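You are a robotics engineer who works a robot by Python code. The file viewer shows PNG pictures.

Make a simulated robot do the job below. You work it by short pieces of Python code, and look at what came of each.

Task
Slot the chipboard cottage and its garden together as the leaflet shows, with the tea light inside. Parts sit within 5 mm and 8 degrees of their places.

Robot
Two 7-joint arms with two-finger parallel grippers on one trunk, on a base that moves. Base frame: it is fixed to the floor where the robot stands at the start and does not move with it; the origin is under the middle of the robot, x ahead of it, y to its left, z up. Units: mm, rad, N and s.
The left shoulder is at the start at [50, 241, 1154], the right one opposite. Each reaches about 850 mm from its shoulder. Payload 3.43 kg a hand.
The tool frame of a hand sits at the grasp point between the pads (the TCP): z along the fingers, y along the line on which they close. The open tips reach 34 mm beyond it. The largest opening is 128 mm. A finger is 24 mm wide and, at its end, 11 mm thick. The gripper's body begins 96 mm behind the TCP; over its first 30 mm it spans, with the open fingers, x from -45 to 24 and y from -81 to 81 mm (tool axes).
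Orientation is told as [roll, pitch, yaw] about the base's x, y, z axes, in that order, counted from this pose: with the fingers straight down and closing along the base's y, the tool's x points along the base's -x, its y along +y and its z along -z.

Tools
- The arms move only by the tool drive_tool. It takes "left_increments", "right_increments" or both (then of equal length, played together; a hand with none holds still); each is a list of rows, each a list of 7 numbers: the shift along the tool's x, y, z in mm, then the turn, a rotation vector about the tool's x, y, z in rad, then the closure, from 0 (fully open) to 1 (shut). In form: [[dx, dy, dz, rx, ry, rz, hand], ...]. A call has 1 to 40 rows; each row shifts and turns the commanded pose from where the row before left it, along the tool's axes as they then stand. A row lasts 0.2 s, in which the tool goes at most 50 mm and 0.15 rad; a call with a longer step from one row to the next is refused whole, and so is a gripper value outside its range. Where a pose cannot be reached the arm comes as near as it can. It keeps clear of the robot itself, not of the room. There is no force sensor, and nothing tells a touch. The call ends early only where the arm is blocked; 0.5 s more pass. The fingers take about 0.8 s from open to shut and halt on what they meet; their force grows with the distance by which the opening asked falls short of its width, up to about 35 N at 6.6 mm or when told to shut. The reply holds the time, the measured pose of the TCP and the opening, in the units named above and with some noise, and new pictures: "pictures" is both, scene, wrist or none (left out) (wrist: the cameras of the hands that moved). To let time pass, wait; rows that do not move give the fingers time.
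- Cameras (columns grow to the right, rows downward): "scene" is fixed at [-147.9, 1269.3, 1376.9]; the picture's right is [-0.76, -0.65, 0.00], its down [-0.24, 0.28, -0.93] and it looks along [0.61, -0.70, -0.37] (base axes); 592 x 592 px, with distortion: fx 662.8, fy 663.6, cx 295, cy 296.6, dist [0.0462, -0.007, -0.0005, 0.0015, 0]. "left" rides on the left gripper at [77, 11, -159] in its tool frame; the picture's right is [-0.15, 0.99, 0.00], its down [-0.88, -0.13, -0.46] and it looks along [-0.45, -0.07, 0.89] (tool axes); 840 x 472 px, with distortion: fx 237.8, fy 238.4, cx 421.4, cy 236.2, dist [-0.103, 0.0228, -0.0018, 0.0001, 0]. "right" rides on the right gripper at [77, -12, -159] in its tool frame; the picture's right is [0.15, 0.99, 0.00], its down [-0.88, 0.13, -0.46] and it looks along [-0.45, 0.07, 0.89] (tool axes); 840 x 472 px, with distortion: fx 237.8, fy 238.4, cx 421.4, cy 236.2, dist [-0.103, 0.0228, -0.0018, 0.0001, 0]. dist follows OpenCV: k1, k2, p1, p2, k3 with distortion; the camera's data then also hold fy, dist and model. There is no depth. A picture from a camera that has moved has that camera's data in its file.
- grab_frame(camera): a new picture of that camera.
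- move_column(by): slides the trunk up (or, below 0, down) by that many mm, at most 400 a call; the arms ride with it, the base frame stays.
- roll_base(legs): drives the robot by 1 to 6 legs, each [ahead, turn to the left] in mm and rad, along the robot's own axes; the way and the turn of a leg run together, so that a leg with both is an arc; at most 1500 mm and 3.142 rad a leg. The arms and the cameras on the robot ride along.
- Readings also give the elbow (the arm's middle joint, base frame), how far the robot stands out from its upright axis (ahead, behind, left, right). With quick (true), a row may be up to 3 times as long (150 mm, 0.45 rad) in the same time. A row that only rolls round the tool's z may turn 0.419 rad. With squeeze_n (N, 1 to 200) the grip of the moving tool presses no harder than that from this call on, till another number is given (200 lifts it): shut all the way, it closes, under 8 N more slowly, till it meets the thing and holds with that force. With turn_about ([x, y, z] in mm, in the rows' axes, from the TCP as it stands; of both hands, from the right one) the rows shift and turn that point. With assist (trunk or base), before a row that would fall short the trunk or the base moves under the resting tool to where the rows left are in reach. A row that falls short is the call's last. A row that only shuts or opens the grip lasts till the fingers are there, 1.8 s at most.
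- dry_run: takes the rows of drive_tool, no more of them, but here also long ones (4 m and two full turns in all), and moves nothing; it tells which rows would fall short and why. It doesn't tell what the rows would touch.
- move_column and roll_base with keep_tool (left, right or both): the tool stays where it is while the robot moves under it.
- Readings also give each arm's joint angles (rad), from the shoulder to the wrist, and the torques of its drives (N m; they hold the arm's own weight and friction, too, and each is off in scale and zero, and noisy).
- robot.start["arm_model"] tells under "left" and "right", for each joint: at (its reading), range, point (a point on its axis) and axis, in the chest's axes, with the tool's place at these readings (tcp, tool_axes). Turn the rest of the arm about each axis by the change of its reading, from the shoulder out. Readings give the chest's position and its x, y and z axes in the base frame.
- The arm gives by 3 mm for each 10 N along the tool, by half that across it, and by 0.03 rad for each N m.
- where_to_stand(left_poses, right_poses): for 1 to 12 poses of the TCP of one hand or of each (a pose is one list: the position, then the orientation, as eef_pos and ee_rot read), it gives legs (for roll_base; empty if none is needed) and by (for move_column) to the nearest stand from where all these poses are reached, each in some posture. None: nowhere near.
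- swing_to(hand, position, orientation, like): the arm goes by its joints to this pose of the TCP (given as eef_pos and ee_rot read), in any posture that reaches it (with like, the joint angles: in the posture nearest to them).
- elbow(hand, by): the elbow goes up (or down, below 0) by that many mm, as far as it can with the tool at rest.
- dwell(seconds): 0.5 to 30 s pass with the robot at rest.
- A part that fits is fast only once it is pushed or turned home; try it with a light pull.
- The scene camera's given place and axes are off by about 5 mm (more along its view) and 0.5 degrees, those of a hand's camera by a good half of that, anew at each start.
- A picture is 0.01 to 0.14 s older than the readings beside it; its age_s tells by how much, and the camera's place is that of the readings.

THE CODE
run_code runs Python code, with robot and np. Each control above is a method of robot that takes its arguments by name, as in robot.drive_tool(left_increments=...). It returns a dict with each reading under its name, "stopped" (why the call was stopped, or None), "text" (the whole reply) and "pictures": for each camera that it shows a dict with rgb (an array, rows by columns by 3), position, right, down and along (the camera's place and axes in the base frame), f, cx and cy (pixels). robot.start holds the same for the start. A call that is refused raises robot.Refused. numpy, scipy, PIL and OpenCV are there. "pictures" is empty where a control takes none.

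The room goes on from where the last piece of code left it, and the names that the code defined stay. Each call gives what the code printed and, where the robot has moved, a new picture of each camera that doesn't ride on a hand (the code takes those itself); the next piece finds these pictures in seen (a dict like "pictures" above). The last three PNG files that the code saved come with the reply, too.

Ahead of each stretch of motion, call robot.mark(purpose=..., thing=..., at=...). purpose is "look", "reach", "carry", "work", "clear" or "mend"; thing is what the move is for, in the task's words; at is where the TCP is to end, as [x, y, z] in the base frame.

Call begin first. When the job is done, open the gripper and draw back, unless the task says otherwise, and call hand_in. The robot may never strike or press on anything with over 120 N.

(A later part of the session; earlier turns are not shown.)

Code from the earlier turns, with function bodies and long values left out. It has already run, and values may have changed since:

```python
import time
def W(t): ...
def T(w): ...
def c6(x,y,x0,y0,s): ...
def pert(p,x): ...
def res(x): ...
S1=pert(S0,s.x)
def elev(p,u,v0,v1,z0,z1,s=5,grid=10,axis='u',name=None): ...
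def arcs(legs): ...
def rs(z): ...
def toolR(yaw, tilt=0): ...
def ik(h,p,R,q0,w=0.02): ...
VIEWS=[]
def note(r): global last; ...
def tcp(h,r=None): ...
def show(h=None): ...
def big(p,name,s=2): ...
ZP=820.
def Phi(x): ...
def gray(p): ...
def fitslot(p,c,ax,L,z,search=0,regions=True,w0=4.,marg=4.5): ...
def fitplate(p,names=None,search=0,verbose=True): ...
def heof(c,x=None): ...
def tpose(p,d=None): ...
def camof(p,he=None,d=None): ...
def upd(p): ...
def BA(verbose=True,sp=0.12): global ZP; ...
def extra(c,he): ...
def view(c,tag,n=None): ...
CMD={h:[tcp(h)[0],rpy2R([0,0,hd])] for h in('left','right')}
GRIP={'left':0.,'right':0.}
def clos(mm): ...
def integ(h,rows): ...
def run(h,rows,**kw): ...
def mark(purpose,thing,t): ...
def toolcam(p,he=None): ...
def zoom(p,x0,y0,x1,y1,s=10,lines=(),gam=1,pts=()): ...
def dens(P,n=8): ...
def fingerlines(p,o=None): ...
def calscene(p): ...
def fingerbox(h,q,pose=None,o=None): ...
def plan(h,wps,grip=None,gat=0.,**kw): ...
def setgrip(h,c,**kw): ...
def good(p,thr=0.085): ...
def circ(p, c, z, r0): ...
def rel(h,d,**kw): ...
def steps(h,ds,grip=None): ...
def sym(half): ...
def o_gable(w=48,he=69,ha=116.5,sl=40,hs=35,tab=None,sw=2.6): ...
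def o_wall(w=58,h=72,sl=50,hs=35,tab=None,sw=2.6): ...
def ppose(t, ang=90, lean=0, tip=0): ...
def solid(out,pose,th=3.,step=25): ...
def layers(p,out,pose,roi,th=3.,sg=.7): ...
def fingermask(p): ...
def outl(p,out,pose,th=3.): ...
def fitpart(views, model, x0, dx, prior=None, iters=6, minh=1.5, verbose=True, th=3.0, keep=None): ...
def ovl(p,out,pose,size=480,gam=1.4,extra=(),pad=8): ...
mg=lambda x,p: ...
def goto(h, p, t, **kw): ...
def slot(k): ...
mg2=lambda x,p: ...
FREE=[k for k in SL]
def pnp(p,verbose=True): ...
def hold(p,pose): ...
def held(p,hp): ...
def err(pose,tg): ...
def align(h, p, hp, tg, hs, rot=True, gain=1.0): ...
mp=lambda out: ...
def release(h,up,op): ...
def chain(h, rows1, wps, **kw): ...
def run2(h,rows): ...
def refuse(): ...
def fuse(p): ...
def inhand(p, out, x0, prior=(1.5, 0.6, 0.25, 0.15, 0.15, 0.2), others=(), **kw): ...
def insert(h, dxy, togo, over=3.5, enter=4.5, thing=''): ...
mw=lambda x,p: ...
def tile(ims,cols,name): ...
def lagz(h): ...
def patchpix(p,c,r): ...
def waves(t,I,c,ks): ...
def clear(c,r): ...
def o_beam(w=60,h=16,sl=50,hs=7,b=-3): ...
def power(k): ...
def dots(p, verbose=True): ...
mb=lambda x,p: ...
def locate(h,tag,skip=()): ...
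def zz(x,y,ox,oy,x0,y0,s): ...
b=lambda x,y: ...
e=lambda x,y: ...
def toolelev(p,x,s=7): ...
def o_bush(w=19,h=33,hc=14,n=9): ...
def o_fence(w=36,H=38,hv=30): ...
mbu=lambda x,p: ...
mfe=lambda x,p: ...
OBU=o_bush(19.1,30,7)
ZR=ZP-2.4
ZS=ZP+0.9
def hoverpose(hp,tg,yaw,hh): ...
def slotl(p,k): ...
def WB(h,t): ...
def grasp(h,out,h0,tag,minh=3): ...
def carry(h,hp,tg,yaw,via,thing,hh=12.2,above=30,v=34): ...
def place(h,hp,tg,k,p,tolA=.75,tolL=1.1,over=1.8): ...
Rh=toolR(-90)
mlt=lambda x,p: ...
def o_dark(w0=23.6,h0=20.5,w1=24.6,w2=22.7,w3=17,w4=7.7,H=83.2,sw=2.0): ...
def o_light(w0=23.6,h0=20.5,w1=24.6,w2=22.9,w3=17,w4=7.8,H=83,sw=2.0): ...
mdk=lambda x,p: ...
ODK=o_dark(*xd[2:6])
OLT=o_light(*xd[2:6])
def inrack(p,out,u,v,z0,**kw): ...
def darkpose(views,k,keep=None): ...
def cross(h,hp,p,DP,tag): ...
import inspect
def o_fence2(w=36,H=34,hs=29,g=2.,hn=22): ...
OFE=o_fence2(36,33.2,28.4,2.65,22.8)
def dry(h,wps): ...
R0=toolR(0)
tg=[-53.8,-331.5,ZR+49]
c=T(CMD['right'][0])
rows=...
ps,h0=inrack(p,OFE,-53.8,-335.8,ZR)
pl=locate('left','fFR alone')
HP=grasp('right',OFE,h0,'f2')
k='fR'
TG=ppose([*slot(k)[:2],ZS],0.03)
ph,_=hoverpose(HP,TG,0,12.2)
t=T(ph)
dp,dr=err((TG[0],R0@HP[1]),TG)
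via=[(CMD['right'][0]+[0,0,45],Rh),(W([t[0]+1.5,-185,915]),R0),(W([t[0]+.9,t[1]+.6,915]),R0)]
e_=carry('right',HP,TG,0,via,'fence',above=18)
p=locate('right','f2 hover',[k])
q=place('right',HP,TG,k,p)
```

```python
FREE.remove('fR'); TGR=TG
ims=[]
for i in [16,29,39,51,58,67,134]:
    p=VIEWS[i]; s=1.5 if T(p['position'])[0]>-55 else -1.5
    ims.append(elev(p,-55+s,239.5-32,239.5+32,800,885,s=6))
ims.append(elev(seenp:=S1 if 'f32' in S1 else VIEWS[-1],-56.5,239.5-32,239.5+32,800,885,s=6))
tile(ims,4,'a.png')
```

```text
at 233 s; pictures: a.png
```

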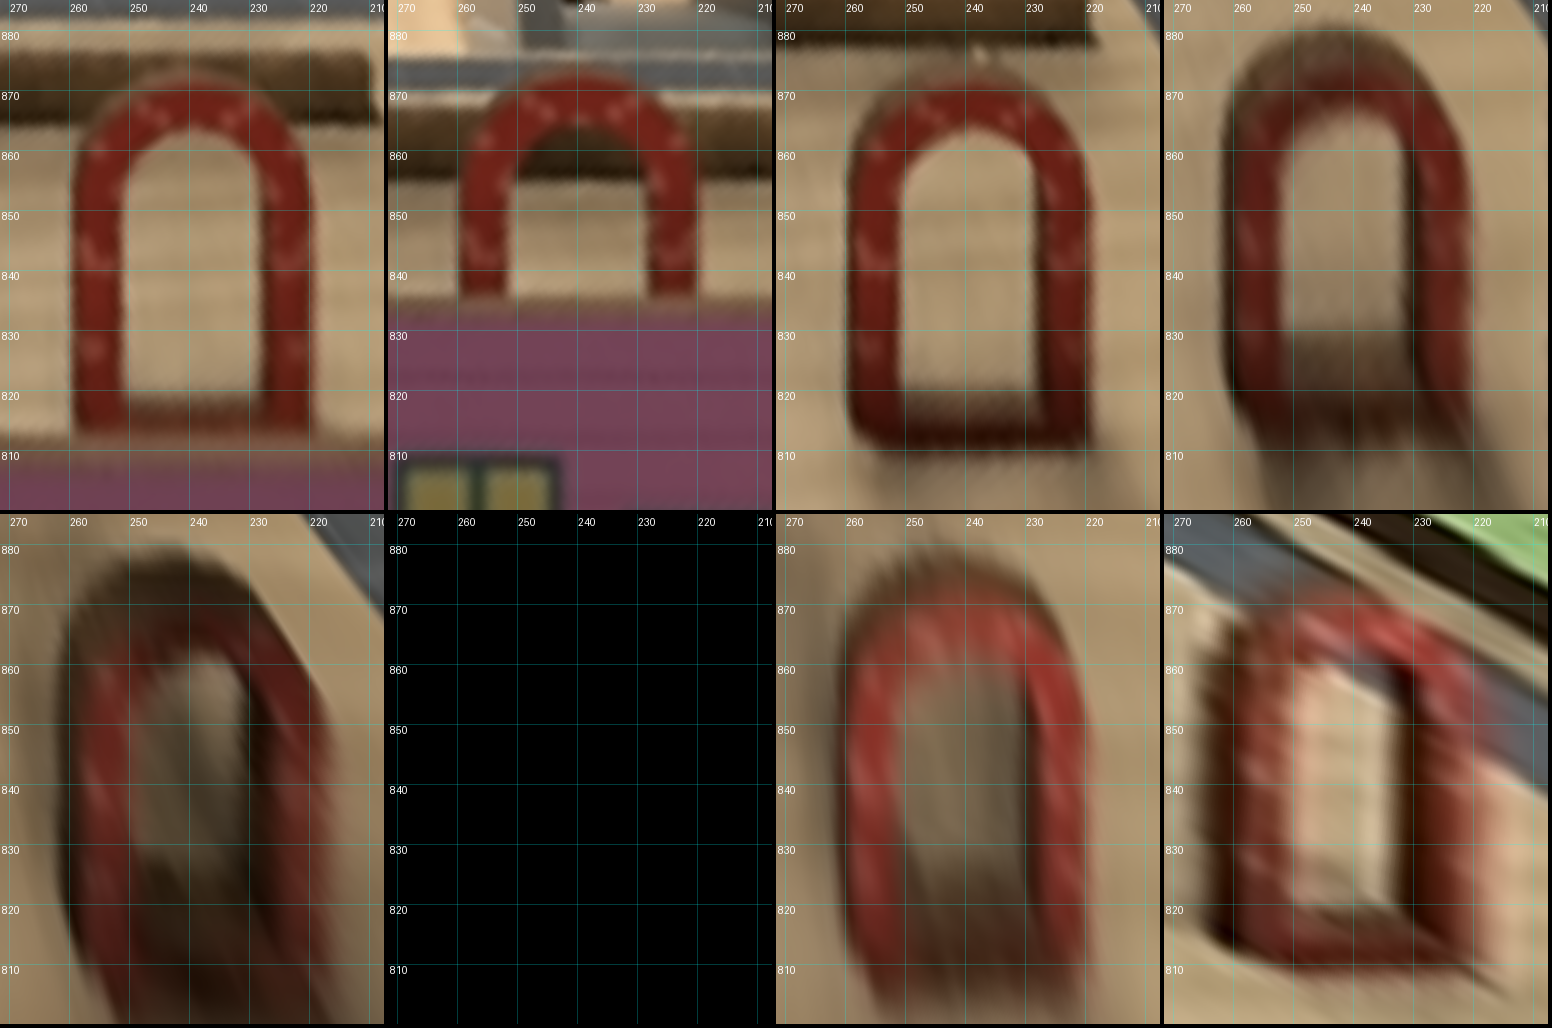

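```python
def o_arch(w=20,hc=40,wi=12):
    a=np.radians(np.linspace(89.9,0,7)); inner=[[wi*np.cos(x),hc+wi*np.sin(x)] for x in a]
    outer=[[w*np.cos(x),hc+w*np.sin(x)] for x in a[::-1]]
    return sym(inner+[[wi,0],[w,0]]+outer)
m=lambda x,p:(o_arch(*x[5:]),ppose([x[0],x[1],ZR],x[2],x[3]/100,x[4]/100))
pl=locate('left','arch in rack')
vs=[VIEWS[i] for i in (39,51,58)]+[pl]
x,sd=fitpart(vs,m,[-55,239.5,90,0,0,20,40,12],[.3]*8,prior=[1,1.5,.5,.5,.1,.7,1.5,.7],iters=10,minh=10)
tile([ovl(p,*m(x,p)) for p in vs],4,'a.png'); XA=x
dry('left',[(W([-55,236,925]),Rh),(W([-55,236,884]),Rh),(W([-55,236,945]),Rh),(W([-122,130,945]),Rh),(W([-120,-5,945]),Rh),(W([-118,-5,885]),Rh),(W([-118,-5,945]),Rh),(W([-120,200,960]),Rh)])
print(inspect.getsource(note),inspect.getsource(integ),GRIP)
```

```text
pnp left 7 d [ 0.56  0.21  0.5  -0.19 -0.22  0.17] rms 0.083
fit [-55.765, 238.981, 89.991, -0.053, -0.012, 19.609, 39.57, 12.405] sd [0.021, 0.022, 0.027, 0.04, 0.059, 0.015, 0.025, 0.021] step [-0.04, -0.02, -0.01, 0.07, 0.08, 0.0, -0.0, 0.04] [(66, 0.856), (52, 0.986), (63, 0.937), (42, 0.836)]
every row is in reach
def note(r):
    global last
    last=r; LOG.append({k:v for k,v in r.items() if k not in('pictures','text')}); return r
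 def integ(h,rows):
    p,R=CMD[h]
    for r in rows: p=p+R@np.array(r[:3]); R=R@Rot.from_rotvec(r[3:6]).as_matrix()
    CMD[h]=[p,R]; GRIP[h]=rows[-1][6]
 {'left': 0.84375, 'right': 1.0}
at 233 s; pictures: scene, a.png
```

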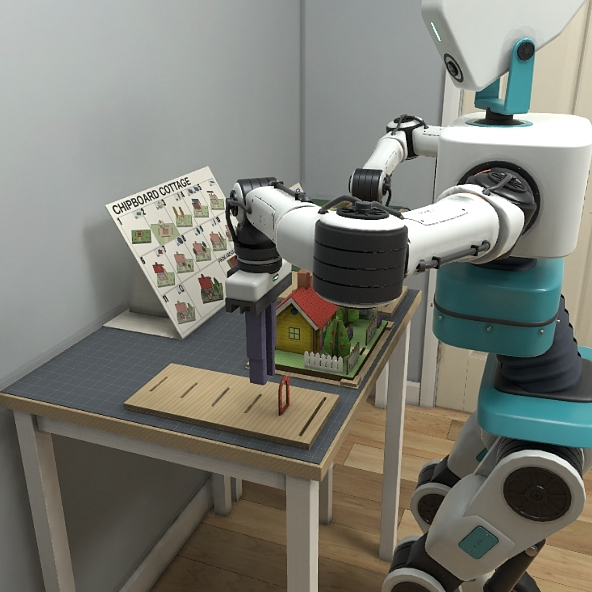

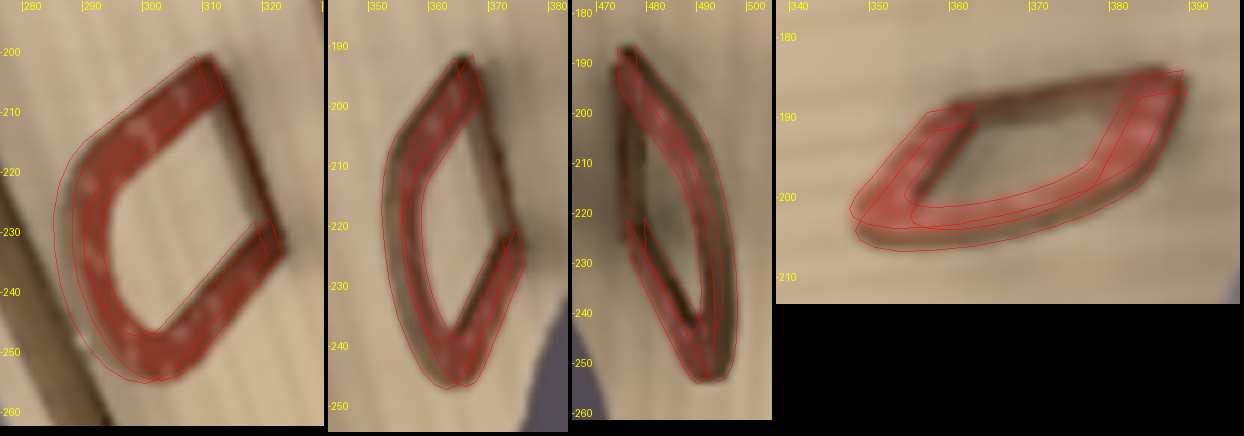

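```python
OAR=o_arch(19.8,39.8,12.2)
mark('clear','fence',[-44,-296,935]); run('right',release('right',1.2,11))
c=T(CMD['right'][0])
run('right',plan('right',[(W([c[0],c[1],912]),R0),(W([-44,-296,935]),R0)],v=36,w=.14,blend=30,vend=10,grip=clos(40),gat=.6))
tg=[-55.6,235.2,ZR+72]; mark('reach','arch',tg)
rows=plan('left',[(WB('left',[tg[0],tg[1],926]),Rh),(WB('left',tg),Rh)],v=30,w=.14,blend=20,vend=6)
print(len(rows)); run('left',rows); time.sleep(.3)
p=view('left','at arch open'); big(p,'a.png')
ps,h0=inrack(p,OAR,-55.7,239,ZR,minh=8)
pr=locate('right','fR alone'); big(pr,'c.png')
tile([ovl(p,OAR,ps,size=600),ovl(pr,OFE,TGR,size=700,pad=20)],2,'b.png')
```

```text
meas-cmd [-0.86 -1.12 -0.27] rot mrad [ 1.    1.   -0.59]
right T [ -76.56 -147.86  862.2 ] rpy [ 0.06  0.06 -0.03] open 10.5 q [ 1.55  0.7  -1.77  2.29 -1.72  1.42 -1.52] tq [ 9.01 -0.22  6.3   1.08  0.06 -0.39 -0.01]
t 233.2 stopped None
  meas-cmd [-2.49 -2.19 -0.2 ] rot mrad [ 1.   -5.   -0.59]
right T [ -46.49 -298.19  934.8 ] rpy [ 0.06 -0.29 -0.03] open 40.0 q [ 1.75  1.23 -1.69  2.28 -1.5   1.56 -2.09] tq [ 6.71 -1.8   6.86  0.22  0.   -0.18  0.08]
t 235.2 stopped None
15
  meas-cmd [ 1.27 -0.78  1.05] rot mrad [-2.  -2.  -1.8]
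left T [-54.63 233.82 884.4 ] rpy [  0.11  -0.11 -90.1 ] open 19.8 q [ 1.76  1.15 -1.91  2.3   1.52 -1.39 -0.43] tq [ 7.06 -0.33  5.2  -0.96 -0.24 -0.07 -0.11]
t 238.6 stopped None
fit [-55.443, 238.489, 811.848, 90.09, 0.601, -0.01] sd [0.049, 0.05, 0.049, 0.064, 0.089, 0.049] step [-0.03, -0.02, -0.01, 0.01, 0.04, 0.01] [(37, 0.911)]
 tcp [-54.85 233.72 884.16] in hand [ 4.91 -0.79 72.3 ]
 pnp right 17 d [ 0.4   0.65  0.21  0.21 -0.01 -0.38] rms 0.075
at 239 s; pictures: scene, a.png, c.png, b.png
```

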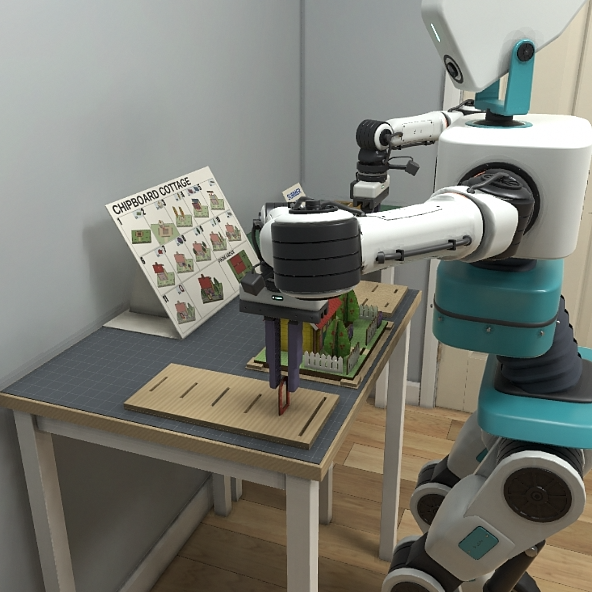

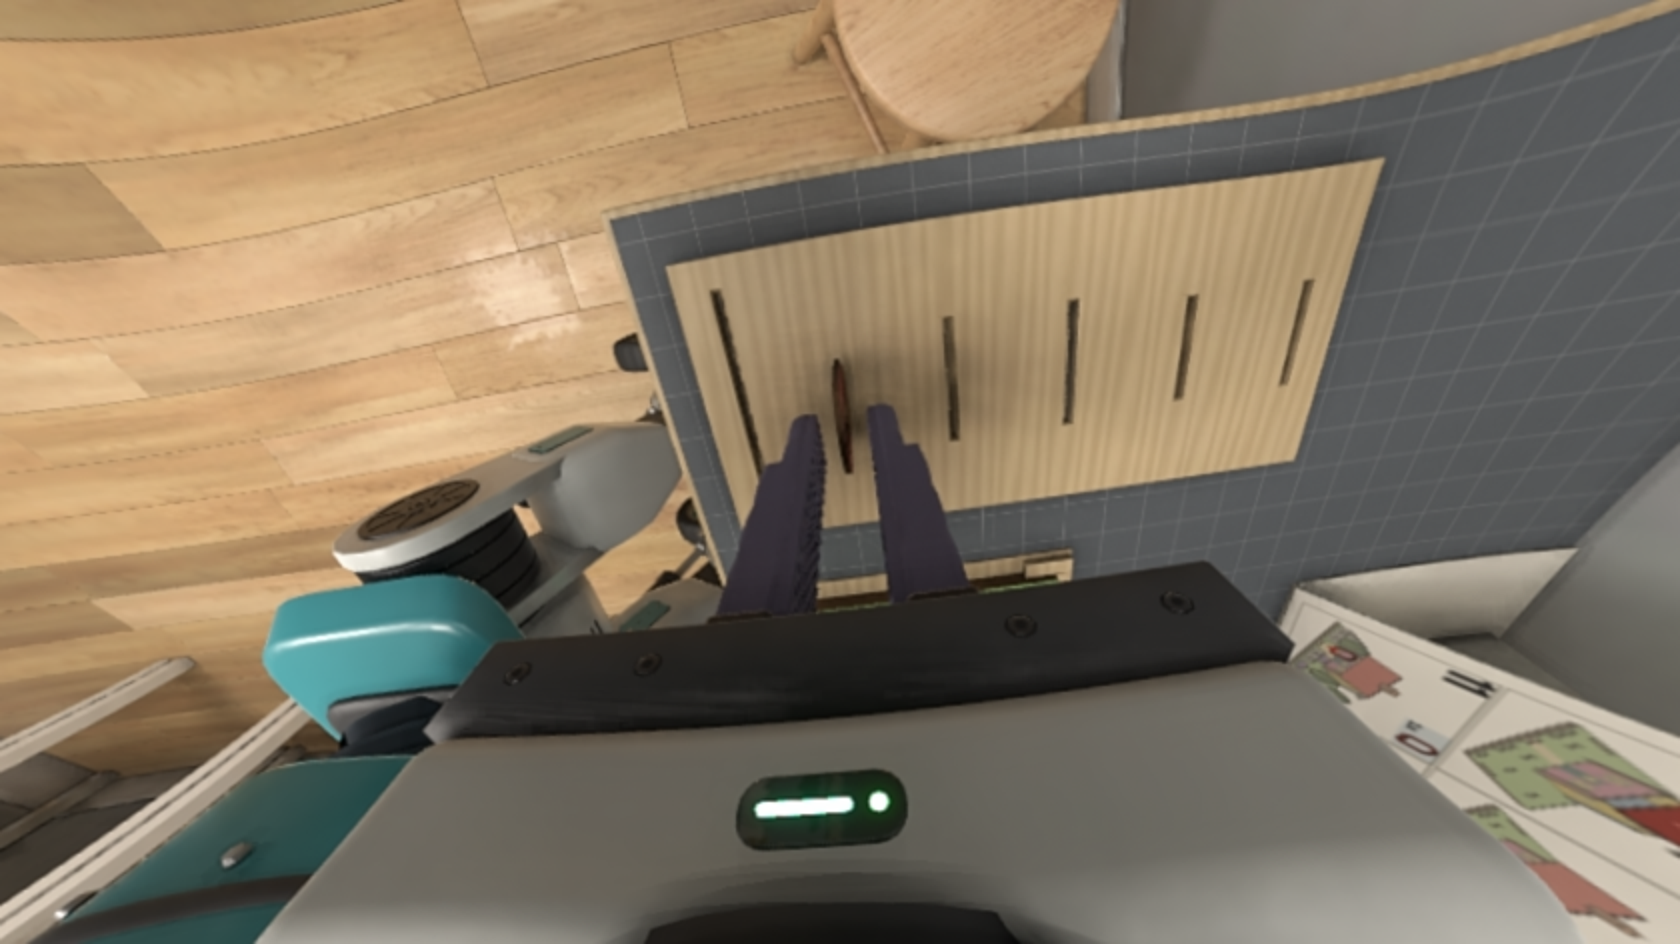

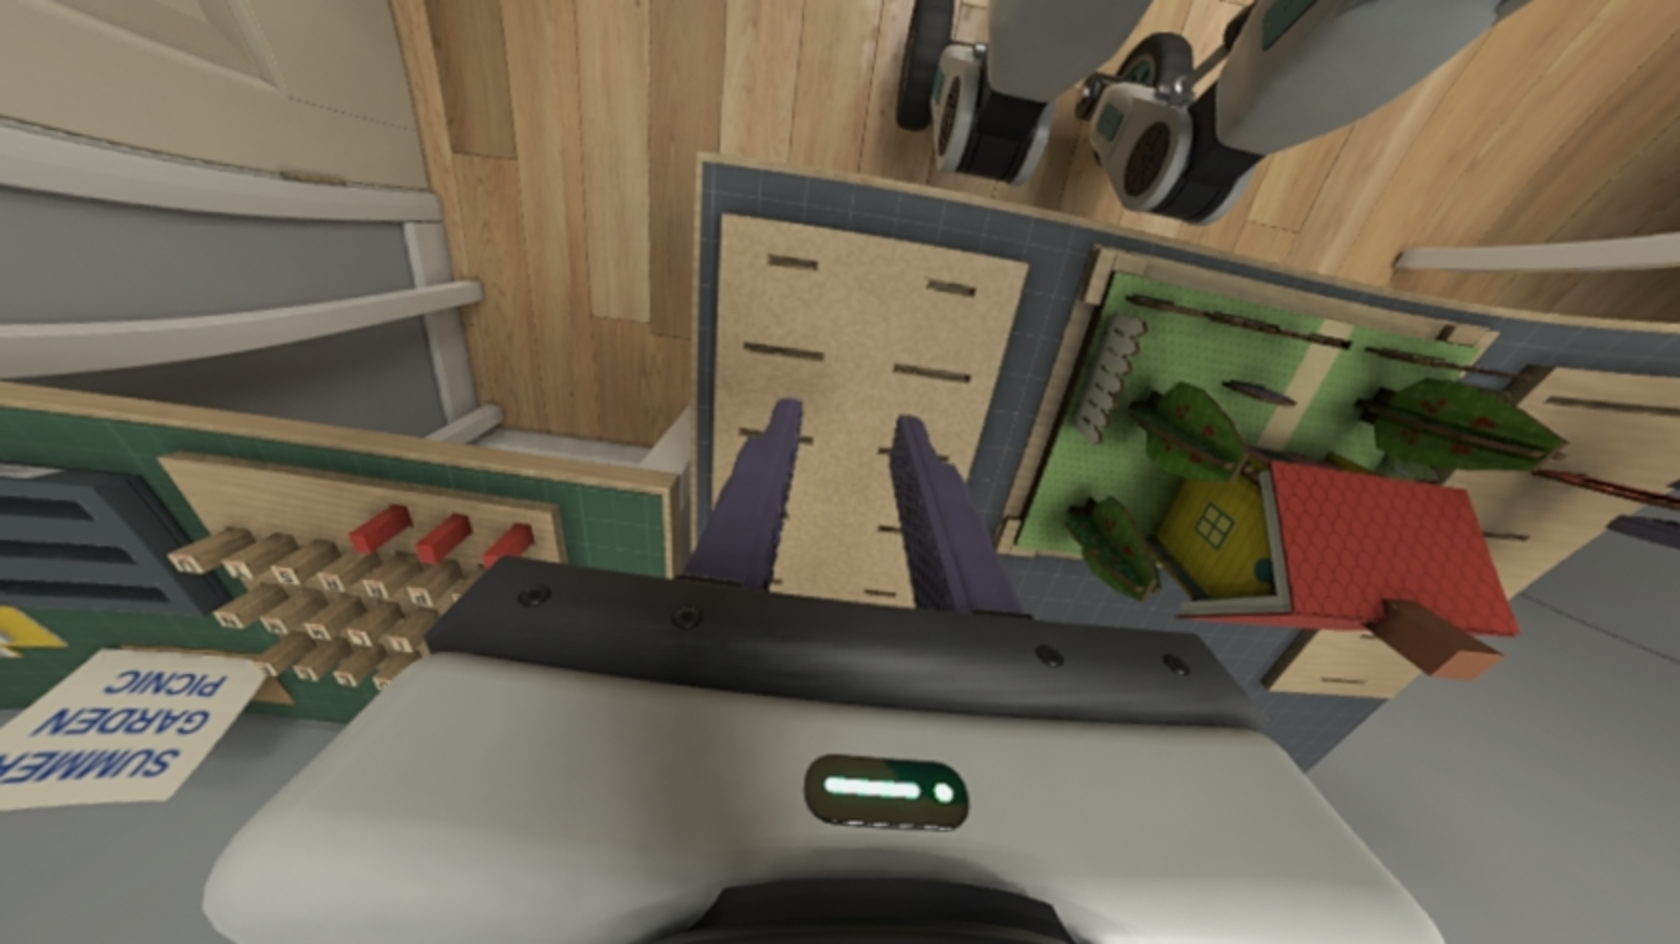

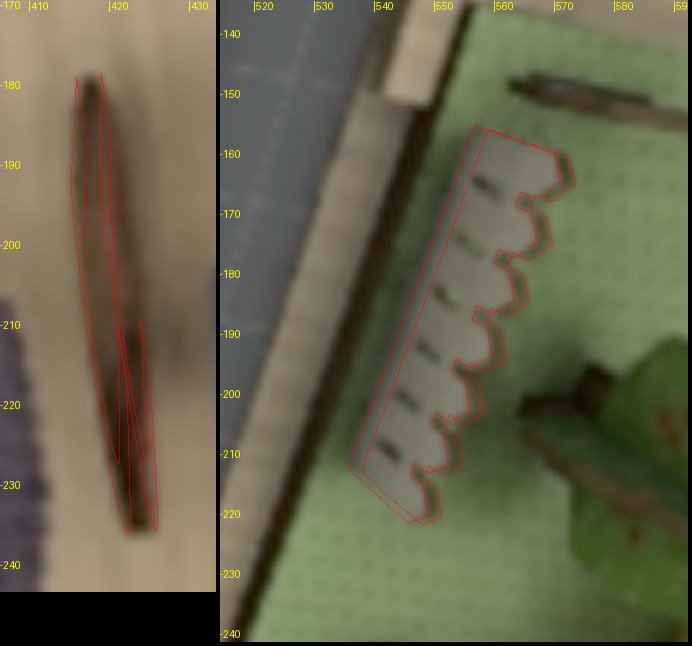

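```python
HP=grasp('left',OAR,h0,'arch',minh=8); print(HP[0])
k='arch'; TG=ppose([*slot(k)[:2],ZS],-89.97)
ph,_=hoverpose(HP,TG,-90,12.2); t=T(ph); print(t); dp,dr=err((TG[0],Rh@HP[1]),TG)
assert np.abs(dr).max()<.02
via=[(CMD['left'][0]+[0,0,55],Rh),(W([-121,130,952]),Rh),(W([-119.5,t[1]-.6,952]),Rh)]
e_=carry('left',HP,TG,-90,via,'arch',above=30)
p=locate('left','arch hover',[k]); big(p,'a.png'); err(held(p,HP),TG)
pr=locate('right','arch hover',[k]); 
tile([ovl(p,OAR,held(p,HP),size=600,pad=20),ovl(pr,OAR,held(p,HP),size=900,pad=25)],2,'b.png')
```

```text
meas-cmd [ 0.95 -0.77  0.95] rot mrad [-2.   0.  -1.8]
left T [-54.95 233.83 884.3 ] rpy [  0.    -0.11 -90.1 ] open 2.3 q [ 1.76  1.15 -1.91  2.3   1.52 -1.4  -0.43] tq [ 7.18 -0.73  5.2  -1.22 -0.32 -0.12 -0.15]
t 239.4 stopped None
fit [4.647, 0.003, 72.273, 0.08, 0.001, 0.027] sd [0.161, 0.06, 0.197, 0.091, 0.099, 0.147] step [0.03, 0.0, -0.04, -0.0, 0.01, 0.01] [(16, 0.569)]
[ 4.65  0.   72.27]
[-117.93   -5.64  899.62]
 to go [0. 0. 0.] mrad [-0.01 -0.8   0.8 ]
  meas-cmd [0.63 0.47 0.58] rot mrad [-4.   -2.   -1.79]
left T [-117.59   -5.77  899.7 ] rpy [  0.11  -0.23 -90.1 ] open 2.3 q [ 1.8   0.23 -1.82  2.19  1.64 -1.28  0.34] tq [ 9.06  0.78  5.43 -1.5   0.   -0.24 -0.21]
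t 242.7 stopped None
 pnp left 7 d [-0.36 -0.09 -0.17 -0.09  0.12 -0.  ] rms 0.055
 to go [ -0.11   0.42 -12.16] mrad [2.86 2.6  2.27]
 pnp right 11 d [ 0.41  0.56  0.32  0.25 -0.07 -0.27] rms 0.057
at 243 s; pictures: scene, a.png, b.png
```

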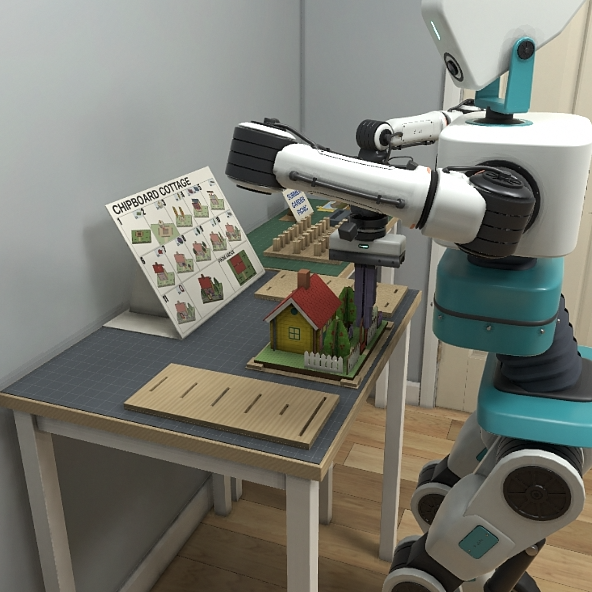

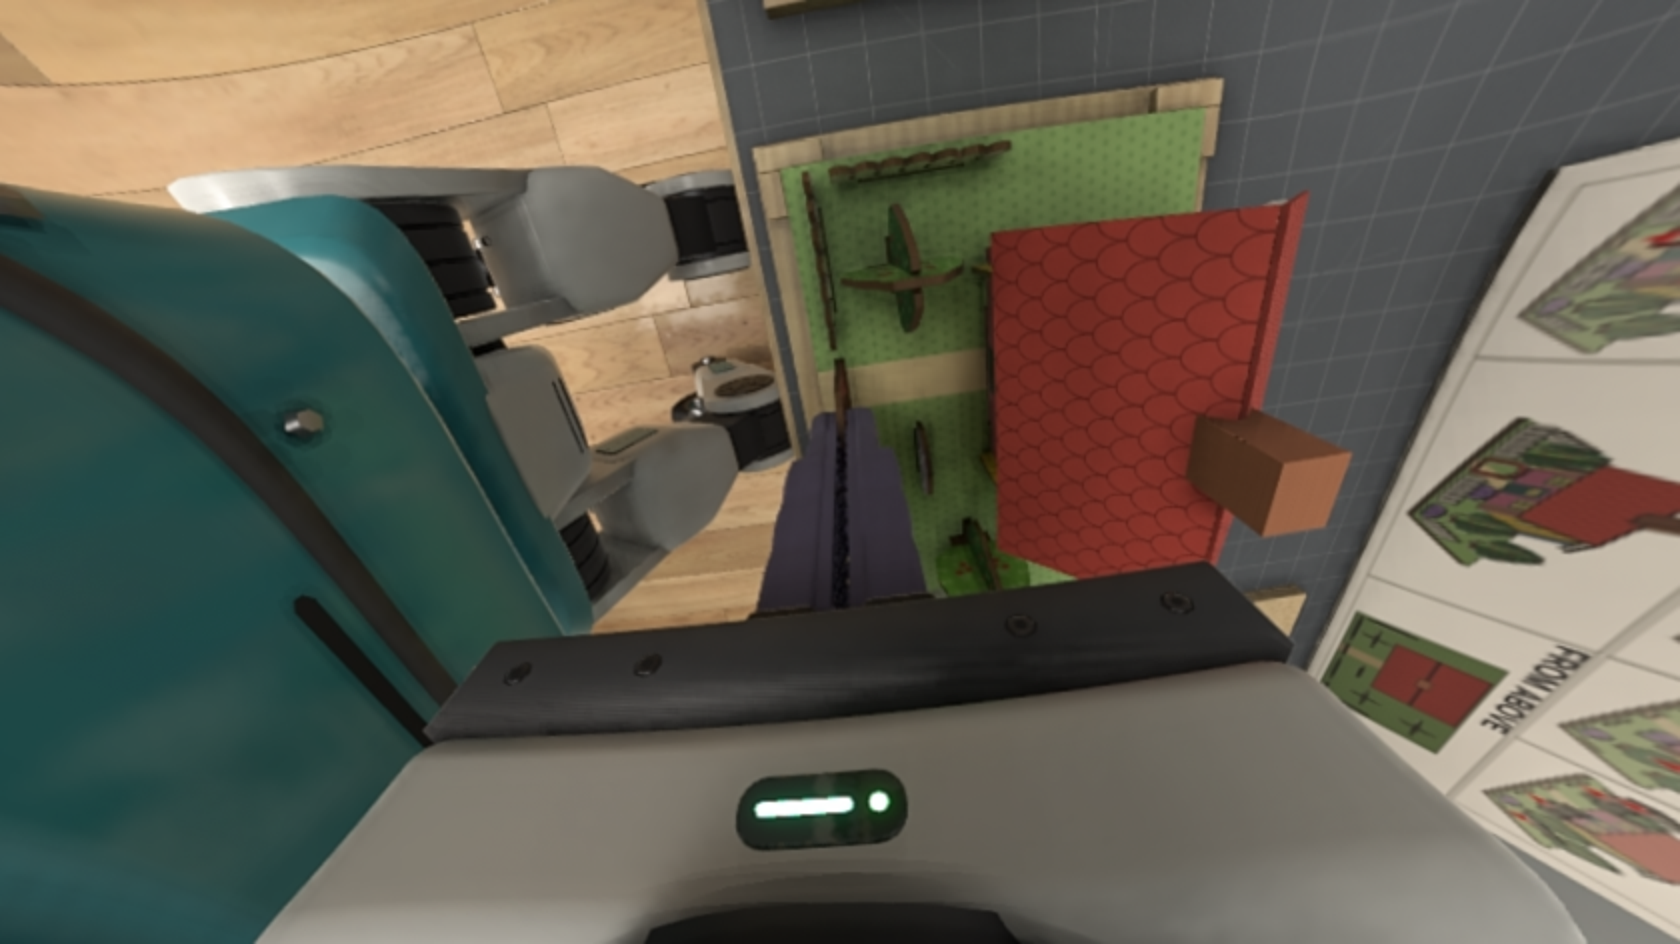

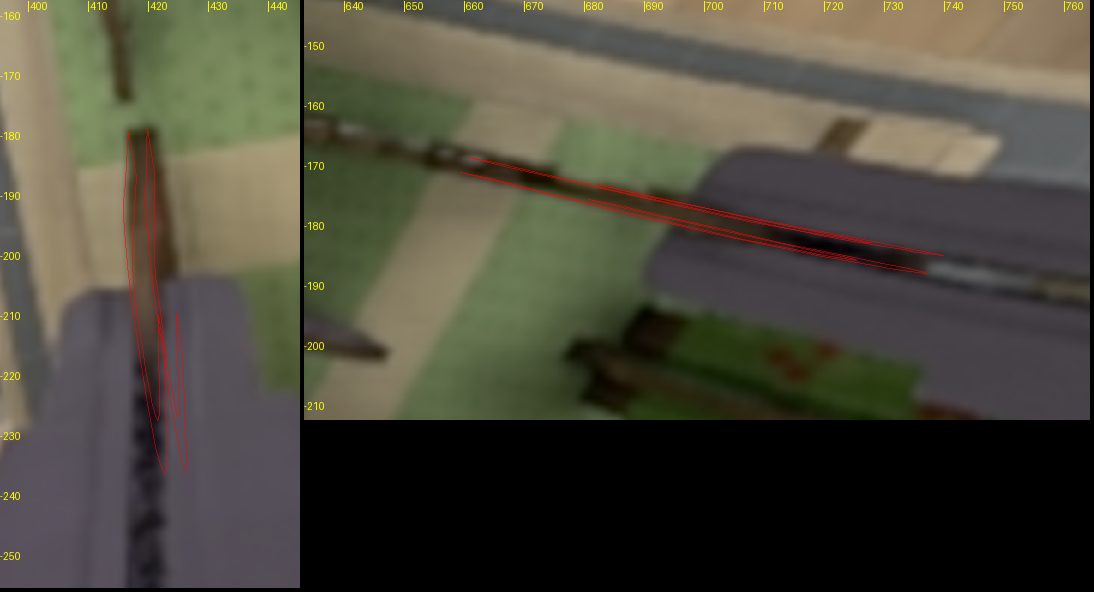

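```python
mark('work','arch',e_); q=place('left',HP,TG,k,p); print(q is not None)
ovl(VIEWS[-1],OAR,TG,size=600,pad=25).save('b.png')
```

```text
to go [ -0.11   0.42 -12.16] mrad [2.86 2.6  2.27]
  meas-cmd [ 0.59 -0.36  0.04] rot mrad [-2.  -2.  -1.8]
left T [-117.7    -6.37  891.5 ] rpy [  0.11  -0.11 -90.1 ] open 2.3 q [ 1.79  0.22 -1.84  2.19  1.62 -1.27  0.35] tq [ 8.88  1.16  5.17 -1.41 -0.23 -0.13 -0.25]
t 243.8 stopped None
 lag 0.0 (was 0.6) dtq -0.18
  meas-cmd [0.85 0.39 2.94] rot mrad [-2.  -2.  -1.8]
left T [-117.43   -5.61  888.1 ] rpy [  0.11  -0.11 -90.1 ] open 2.3 q [ 1.78  0.22 -1.85  2.19  1.6  -1.26  0.35] tq [ 7.8   0.55  3.99 -1.52 -0.48 -0.09 -0.16]
t 244.6 stopped None
 pnp left 6 d [-0.6   0.07 -0.69 -0.13  0.22  0.19] rms 0.088
 to go [-0.09  0.37  0.07] mrad [1.99 1.36 2.09]
True
at 245 s; pictures: scene, b.png
```

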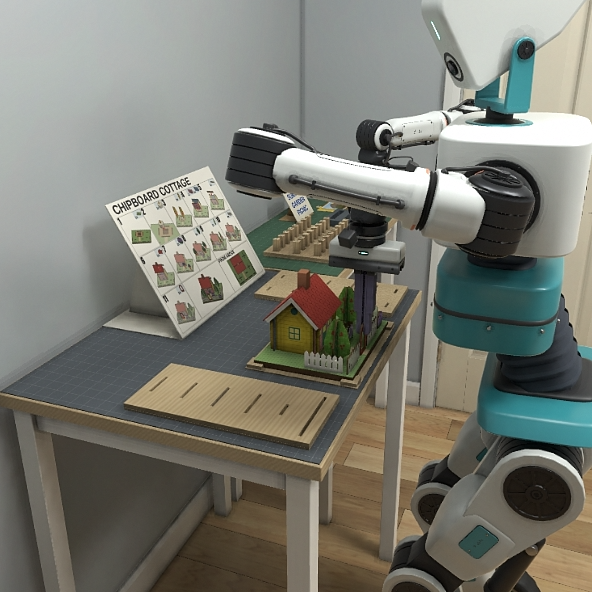

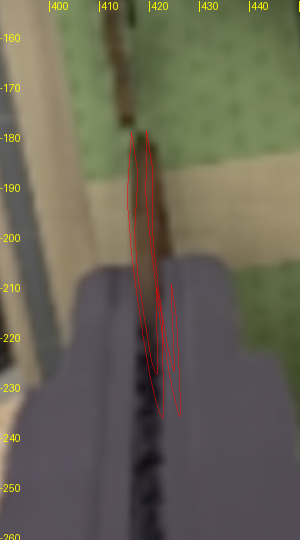

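```python
FREE.remove('arch'); TGA=TG
end=[-90,270,955]; mark('clear','arch',end)
c=T(CMD['left'][0])
dry('left',[(W([c[0],c[1],955]),Rh),(W([-112,90,955]),toolR(-65)),(W(end),R0)])
run('left',release('left',2.0,14))
run('left',plan('left',[(W([c[0],c[1],955]),Rh),(W([-112,90,955]),toolR(-62)),(W(end),R0)],v=34,w=.14,blend=30,vend=10,grip=clos(40),gat=.6))
time.sleep(1.)
pl=locate('left','final'); pr=locate('right','final'); sc=view('scene','final')
big(pl,'a.png'); big(pr,'b.png'); zoom(sc,235,250,415,400,8).save('c.png')
```

```text
every row is in reach
  meas-cmd [1.52 0.48 0.74] rot mrad [-2.  -2.  -1.8]
left T [-116.77   -5.53  887.9 ] rpy [  0.11  -0.11 -90.1 ] open 14.3 q [ 1.78  0.22 -1.85  2.19  1.61 -1.27  0.35] tq [ 9.23  1.35  5.24 -1.1  -0.17 -0.13 -0.16]
t 245.5 stopped None
  meas-cmd [1.08 1.03 1.  ] rot mrad [-2.01  3.    3.41]
left T [-88.92 271.03 956.  ] rpy [-0.11  0.17  0.2 ] open 40.5 q [ 2.06  1.34 -1.93  2.4   1.74 -1.58  1.03] tq [ 5.12 -2.26  4.84 -1.64 -0.24 -0.19 -0.14]
t 249.1 stopped None
 pnp left 6 d [ 0.11 -0.05  0.09 -0.04 -0.07  0.02] rms 0.054
 pnp right 15 d [ 0.41  0.68  0.22  0.22 -0.01 -0.39] rms 0.073
at 249 s; pictures: scene, a.png, b.png, c.png
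```

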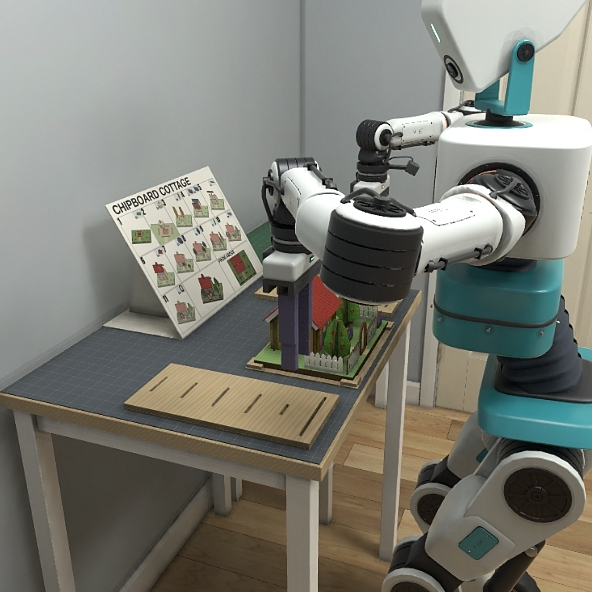

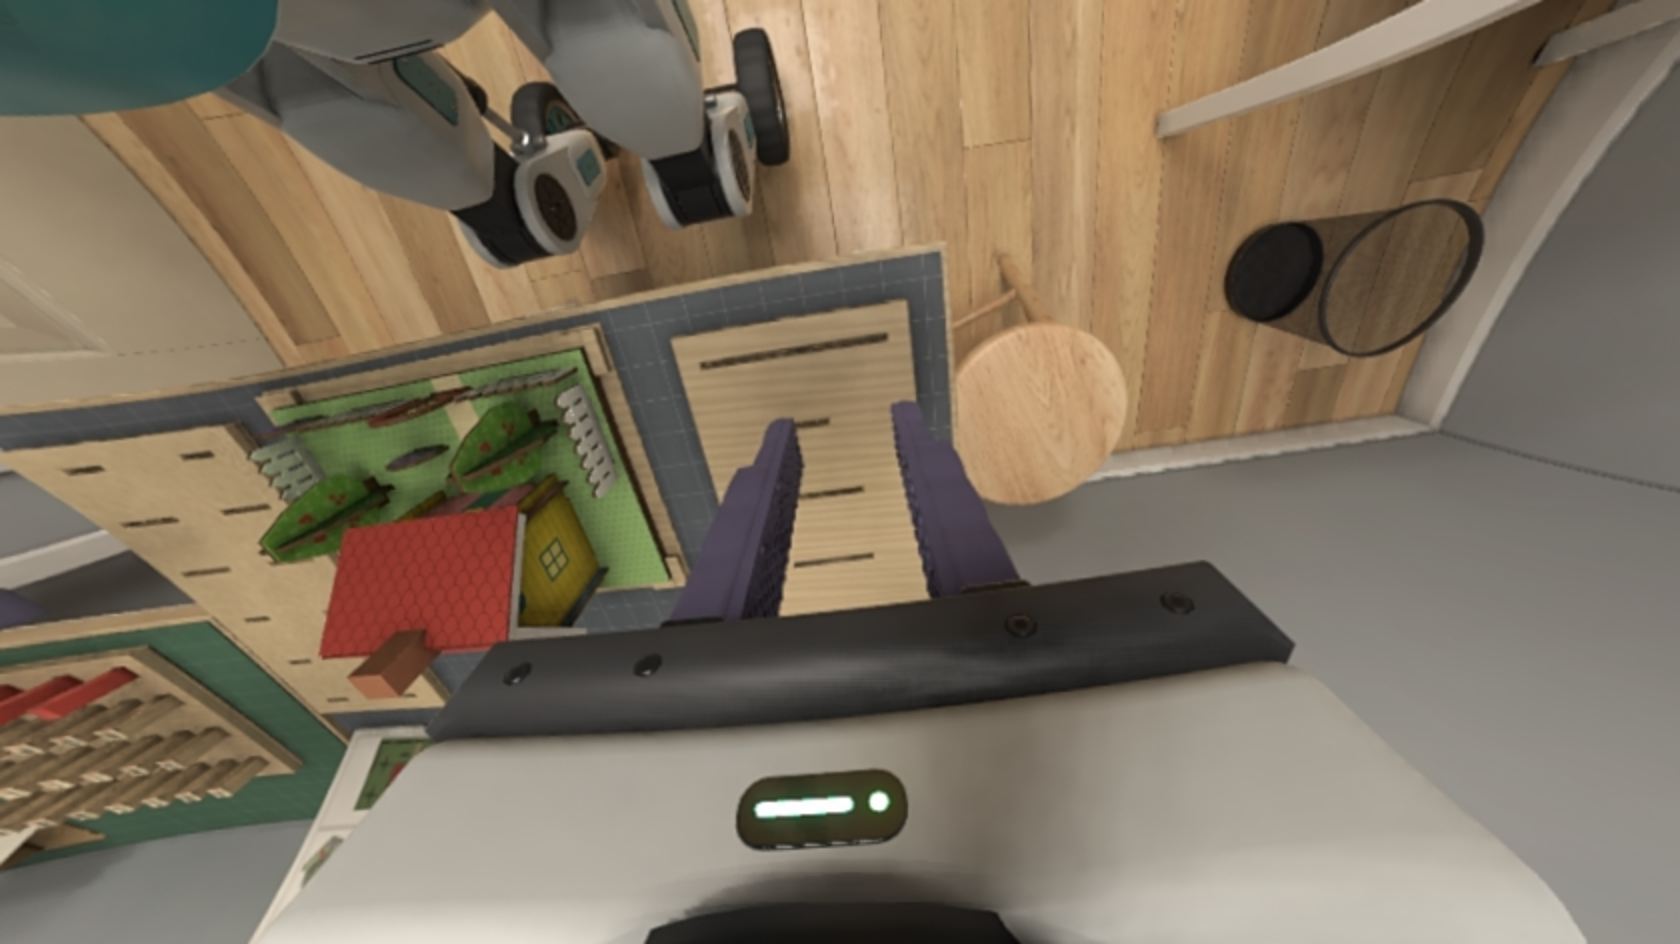

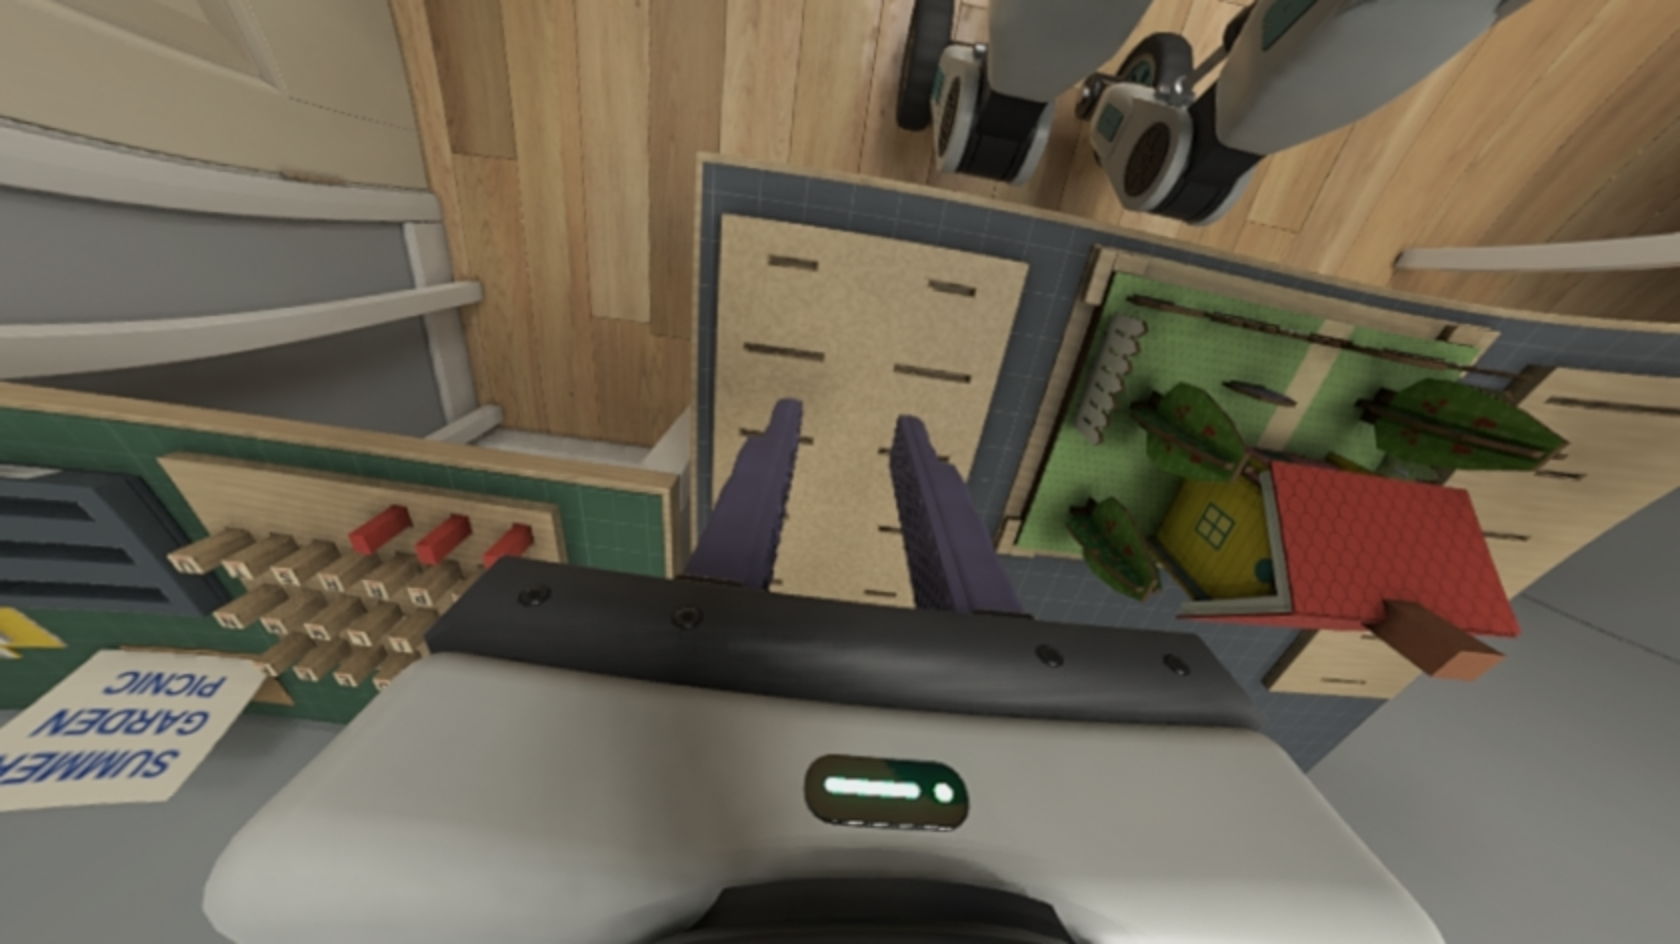

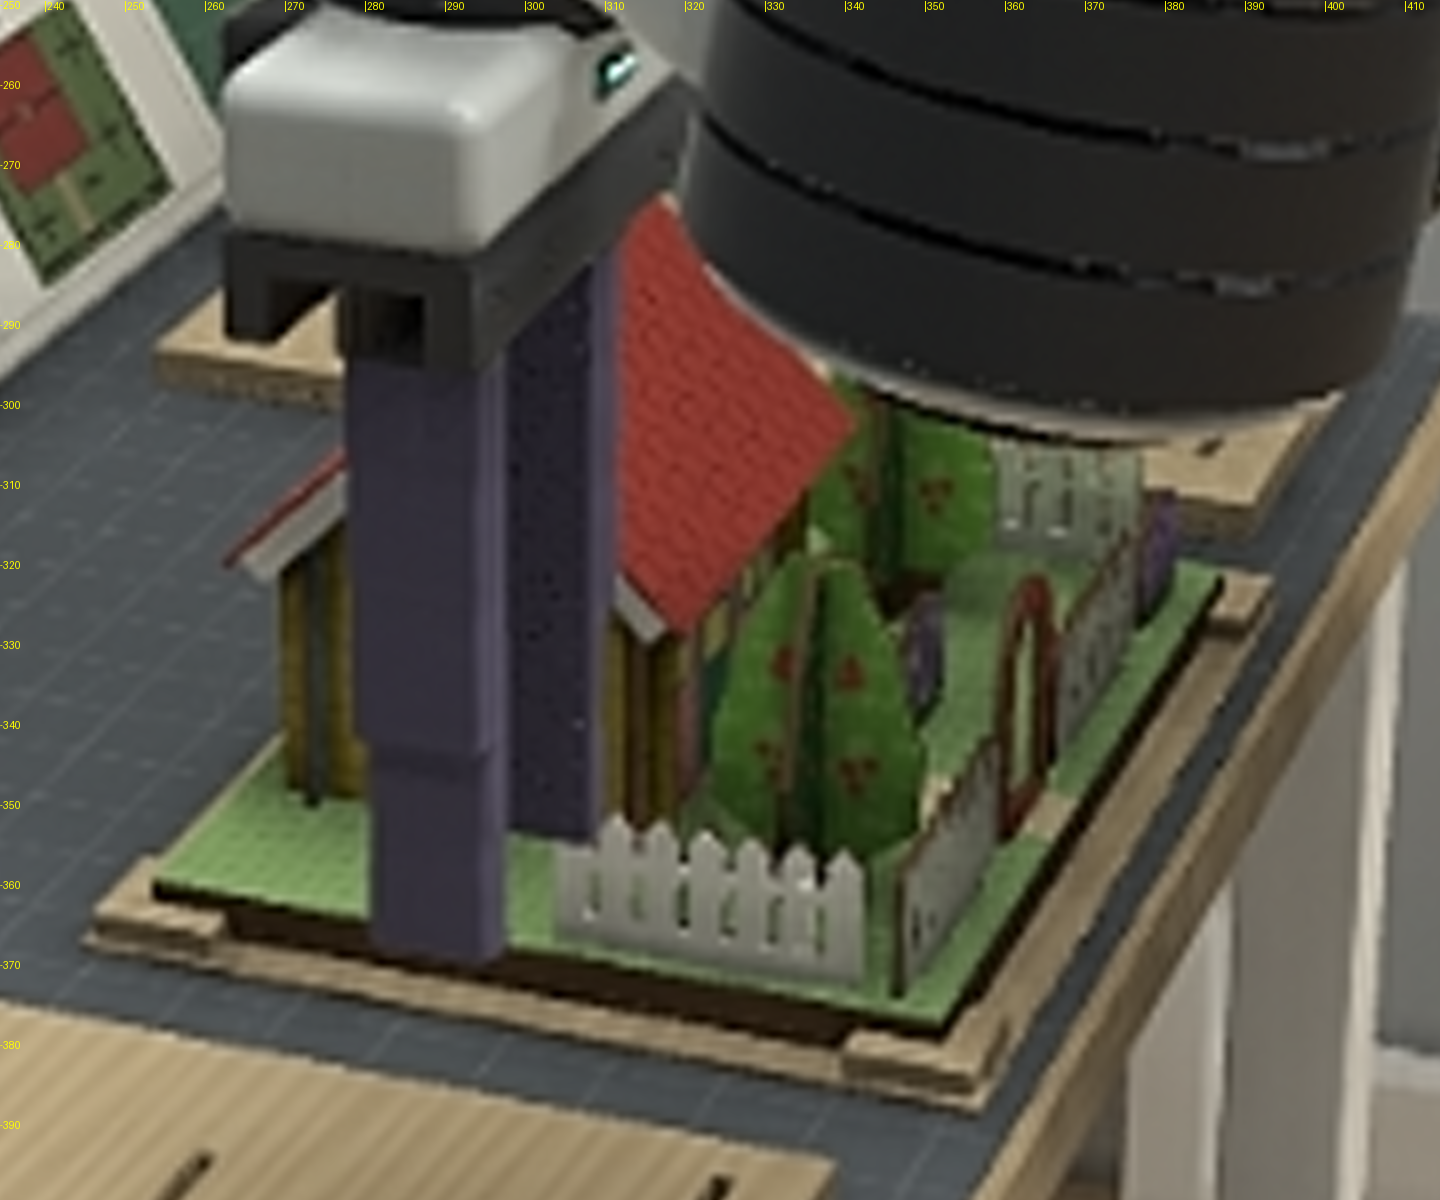

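```python
time.sleep(3)
pl=locate('left','final2'); pr=locate('right','final2'); sc=view('scene','final2')
parts=[('fFL',OFE,90),('fFR',OFE,90),('fL',OFE,0),('fR',OFE,0),('arch',OAR,90),('b1',OBU,90),('b2',OBU,90),('t1',ODK,90),('t2',ODK,90),('t3',ODK,90),('t1',OLT,0),('t2',OLT,0),('t3',OLT,0)]
def allz(p,box,s):
    L=[]
    for k_,o,a in parts: L+=[(l,(255,255,0,120)) for l in outl(p,o,ppose([*slot(k_)[:2],ZP+.3],a))]
    return zoom(p,*box,s,L,1.5)
allz(pl,(115,155,350,345),6).save('a.png'); allz(pr,(520,120,800,345),6).save('b.png')
lf=[v for v in VIEWS if v['tag']=='at f2 open'][0]; lf2=[v for v in VIEWS if v['tag']=='at f3 open'][0]
tile([zoom(lf2,595,225,750,365,6,gam=1.4),allz(sc,(295,290,395,385),9)],2,'c.png')
for k_,o,a,vs in [('fL',OFE,0,[pl]),('fR',OFE,0,[pr]),('fFL',OFE,90,[pl,pr]),('fFR',OFE,90,[pl,pr]),('arch',OAR,90,[pl,pr]),('b1',OBU,90,[pl,pr]),('b2',OBU,90,[pr])]:
    x,_=fitpart(vs,mp(o),[*slot(k_)[:2],ZP+.3,a,0,0],[.3]*6,prior=[1,1,1,1,3,1],iters=8,minh=4,verbose=False)
    print(k_,'off mm',np.round(x[:3]-[*slot(k_)[:2],ZP],1),'turn/lean/tip deg',np.round([x[3]-a,np.degrees(x[4]/100),np.degrees(x[5]/100)],1))
```

```text
pnp left 6 d [ 0.11 -0.05  0.09 -0.04 -0.07  0.02] rms 0.056
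 pnp right 15 d [ 0.4   0.67  0.23  0.22 -0.01 -0.38] rms 0.069
fL off mm [-0.  -0.7  0.9] turn/lean/tip deg [ 0.2 -0.6 -0.1]
fR off mm [-0.4 -0.2  1.9] turn/lean/tip deg [0.5 0.9 0.5]
fFL off mm [-0.8 -0.4 -0.1] turn/lean/tip deg [2.1 2.3 0.6]
fFR off mm [-1.8  1.5  1.1] turn/lean/tip deg [ 1.   3.3 -0.8]
arch off mm [-0.1 -0.1  1.2] turn/lean/tip deg [-0.4  0.  -0.1]
b1 off mm [-0.   0.1  1.3] turn/lean/tip deg [0.5 0.5 0.7]
b2 off mm [0.3 0.6 2.9] turn/lean/tip deg [ 1.5 -1.1 -0.1]
at 249 s; pictures: a.png, b.png, c.png
```

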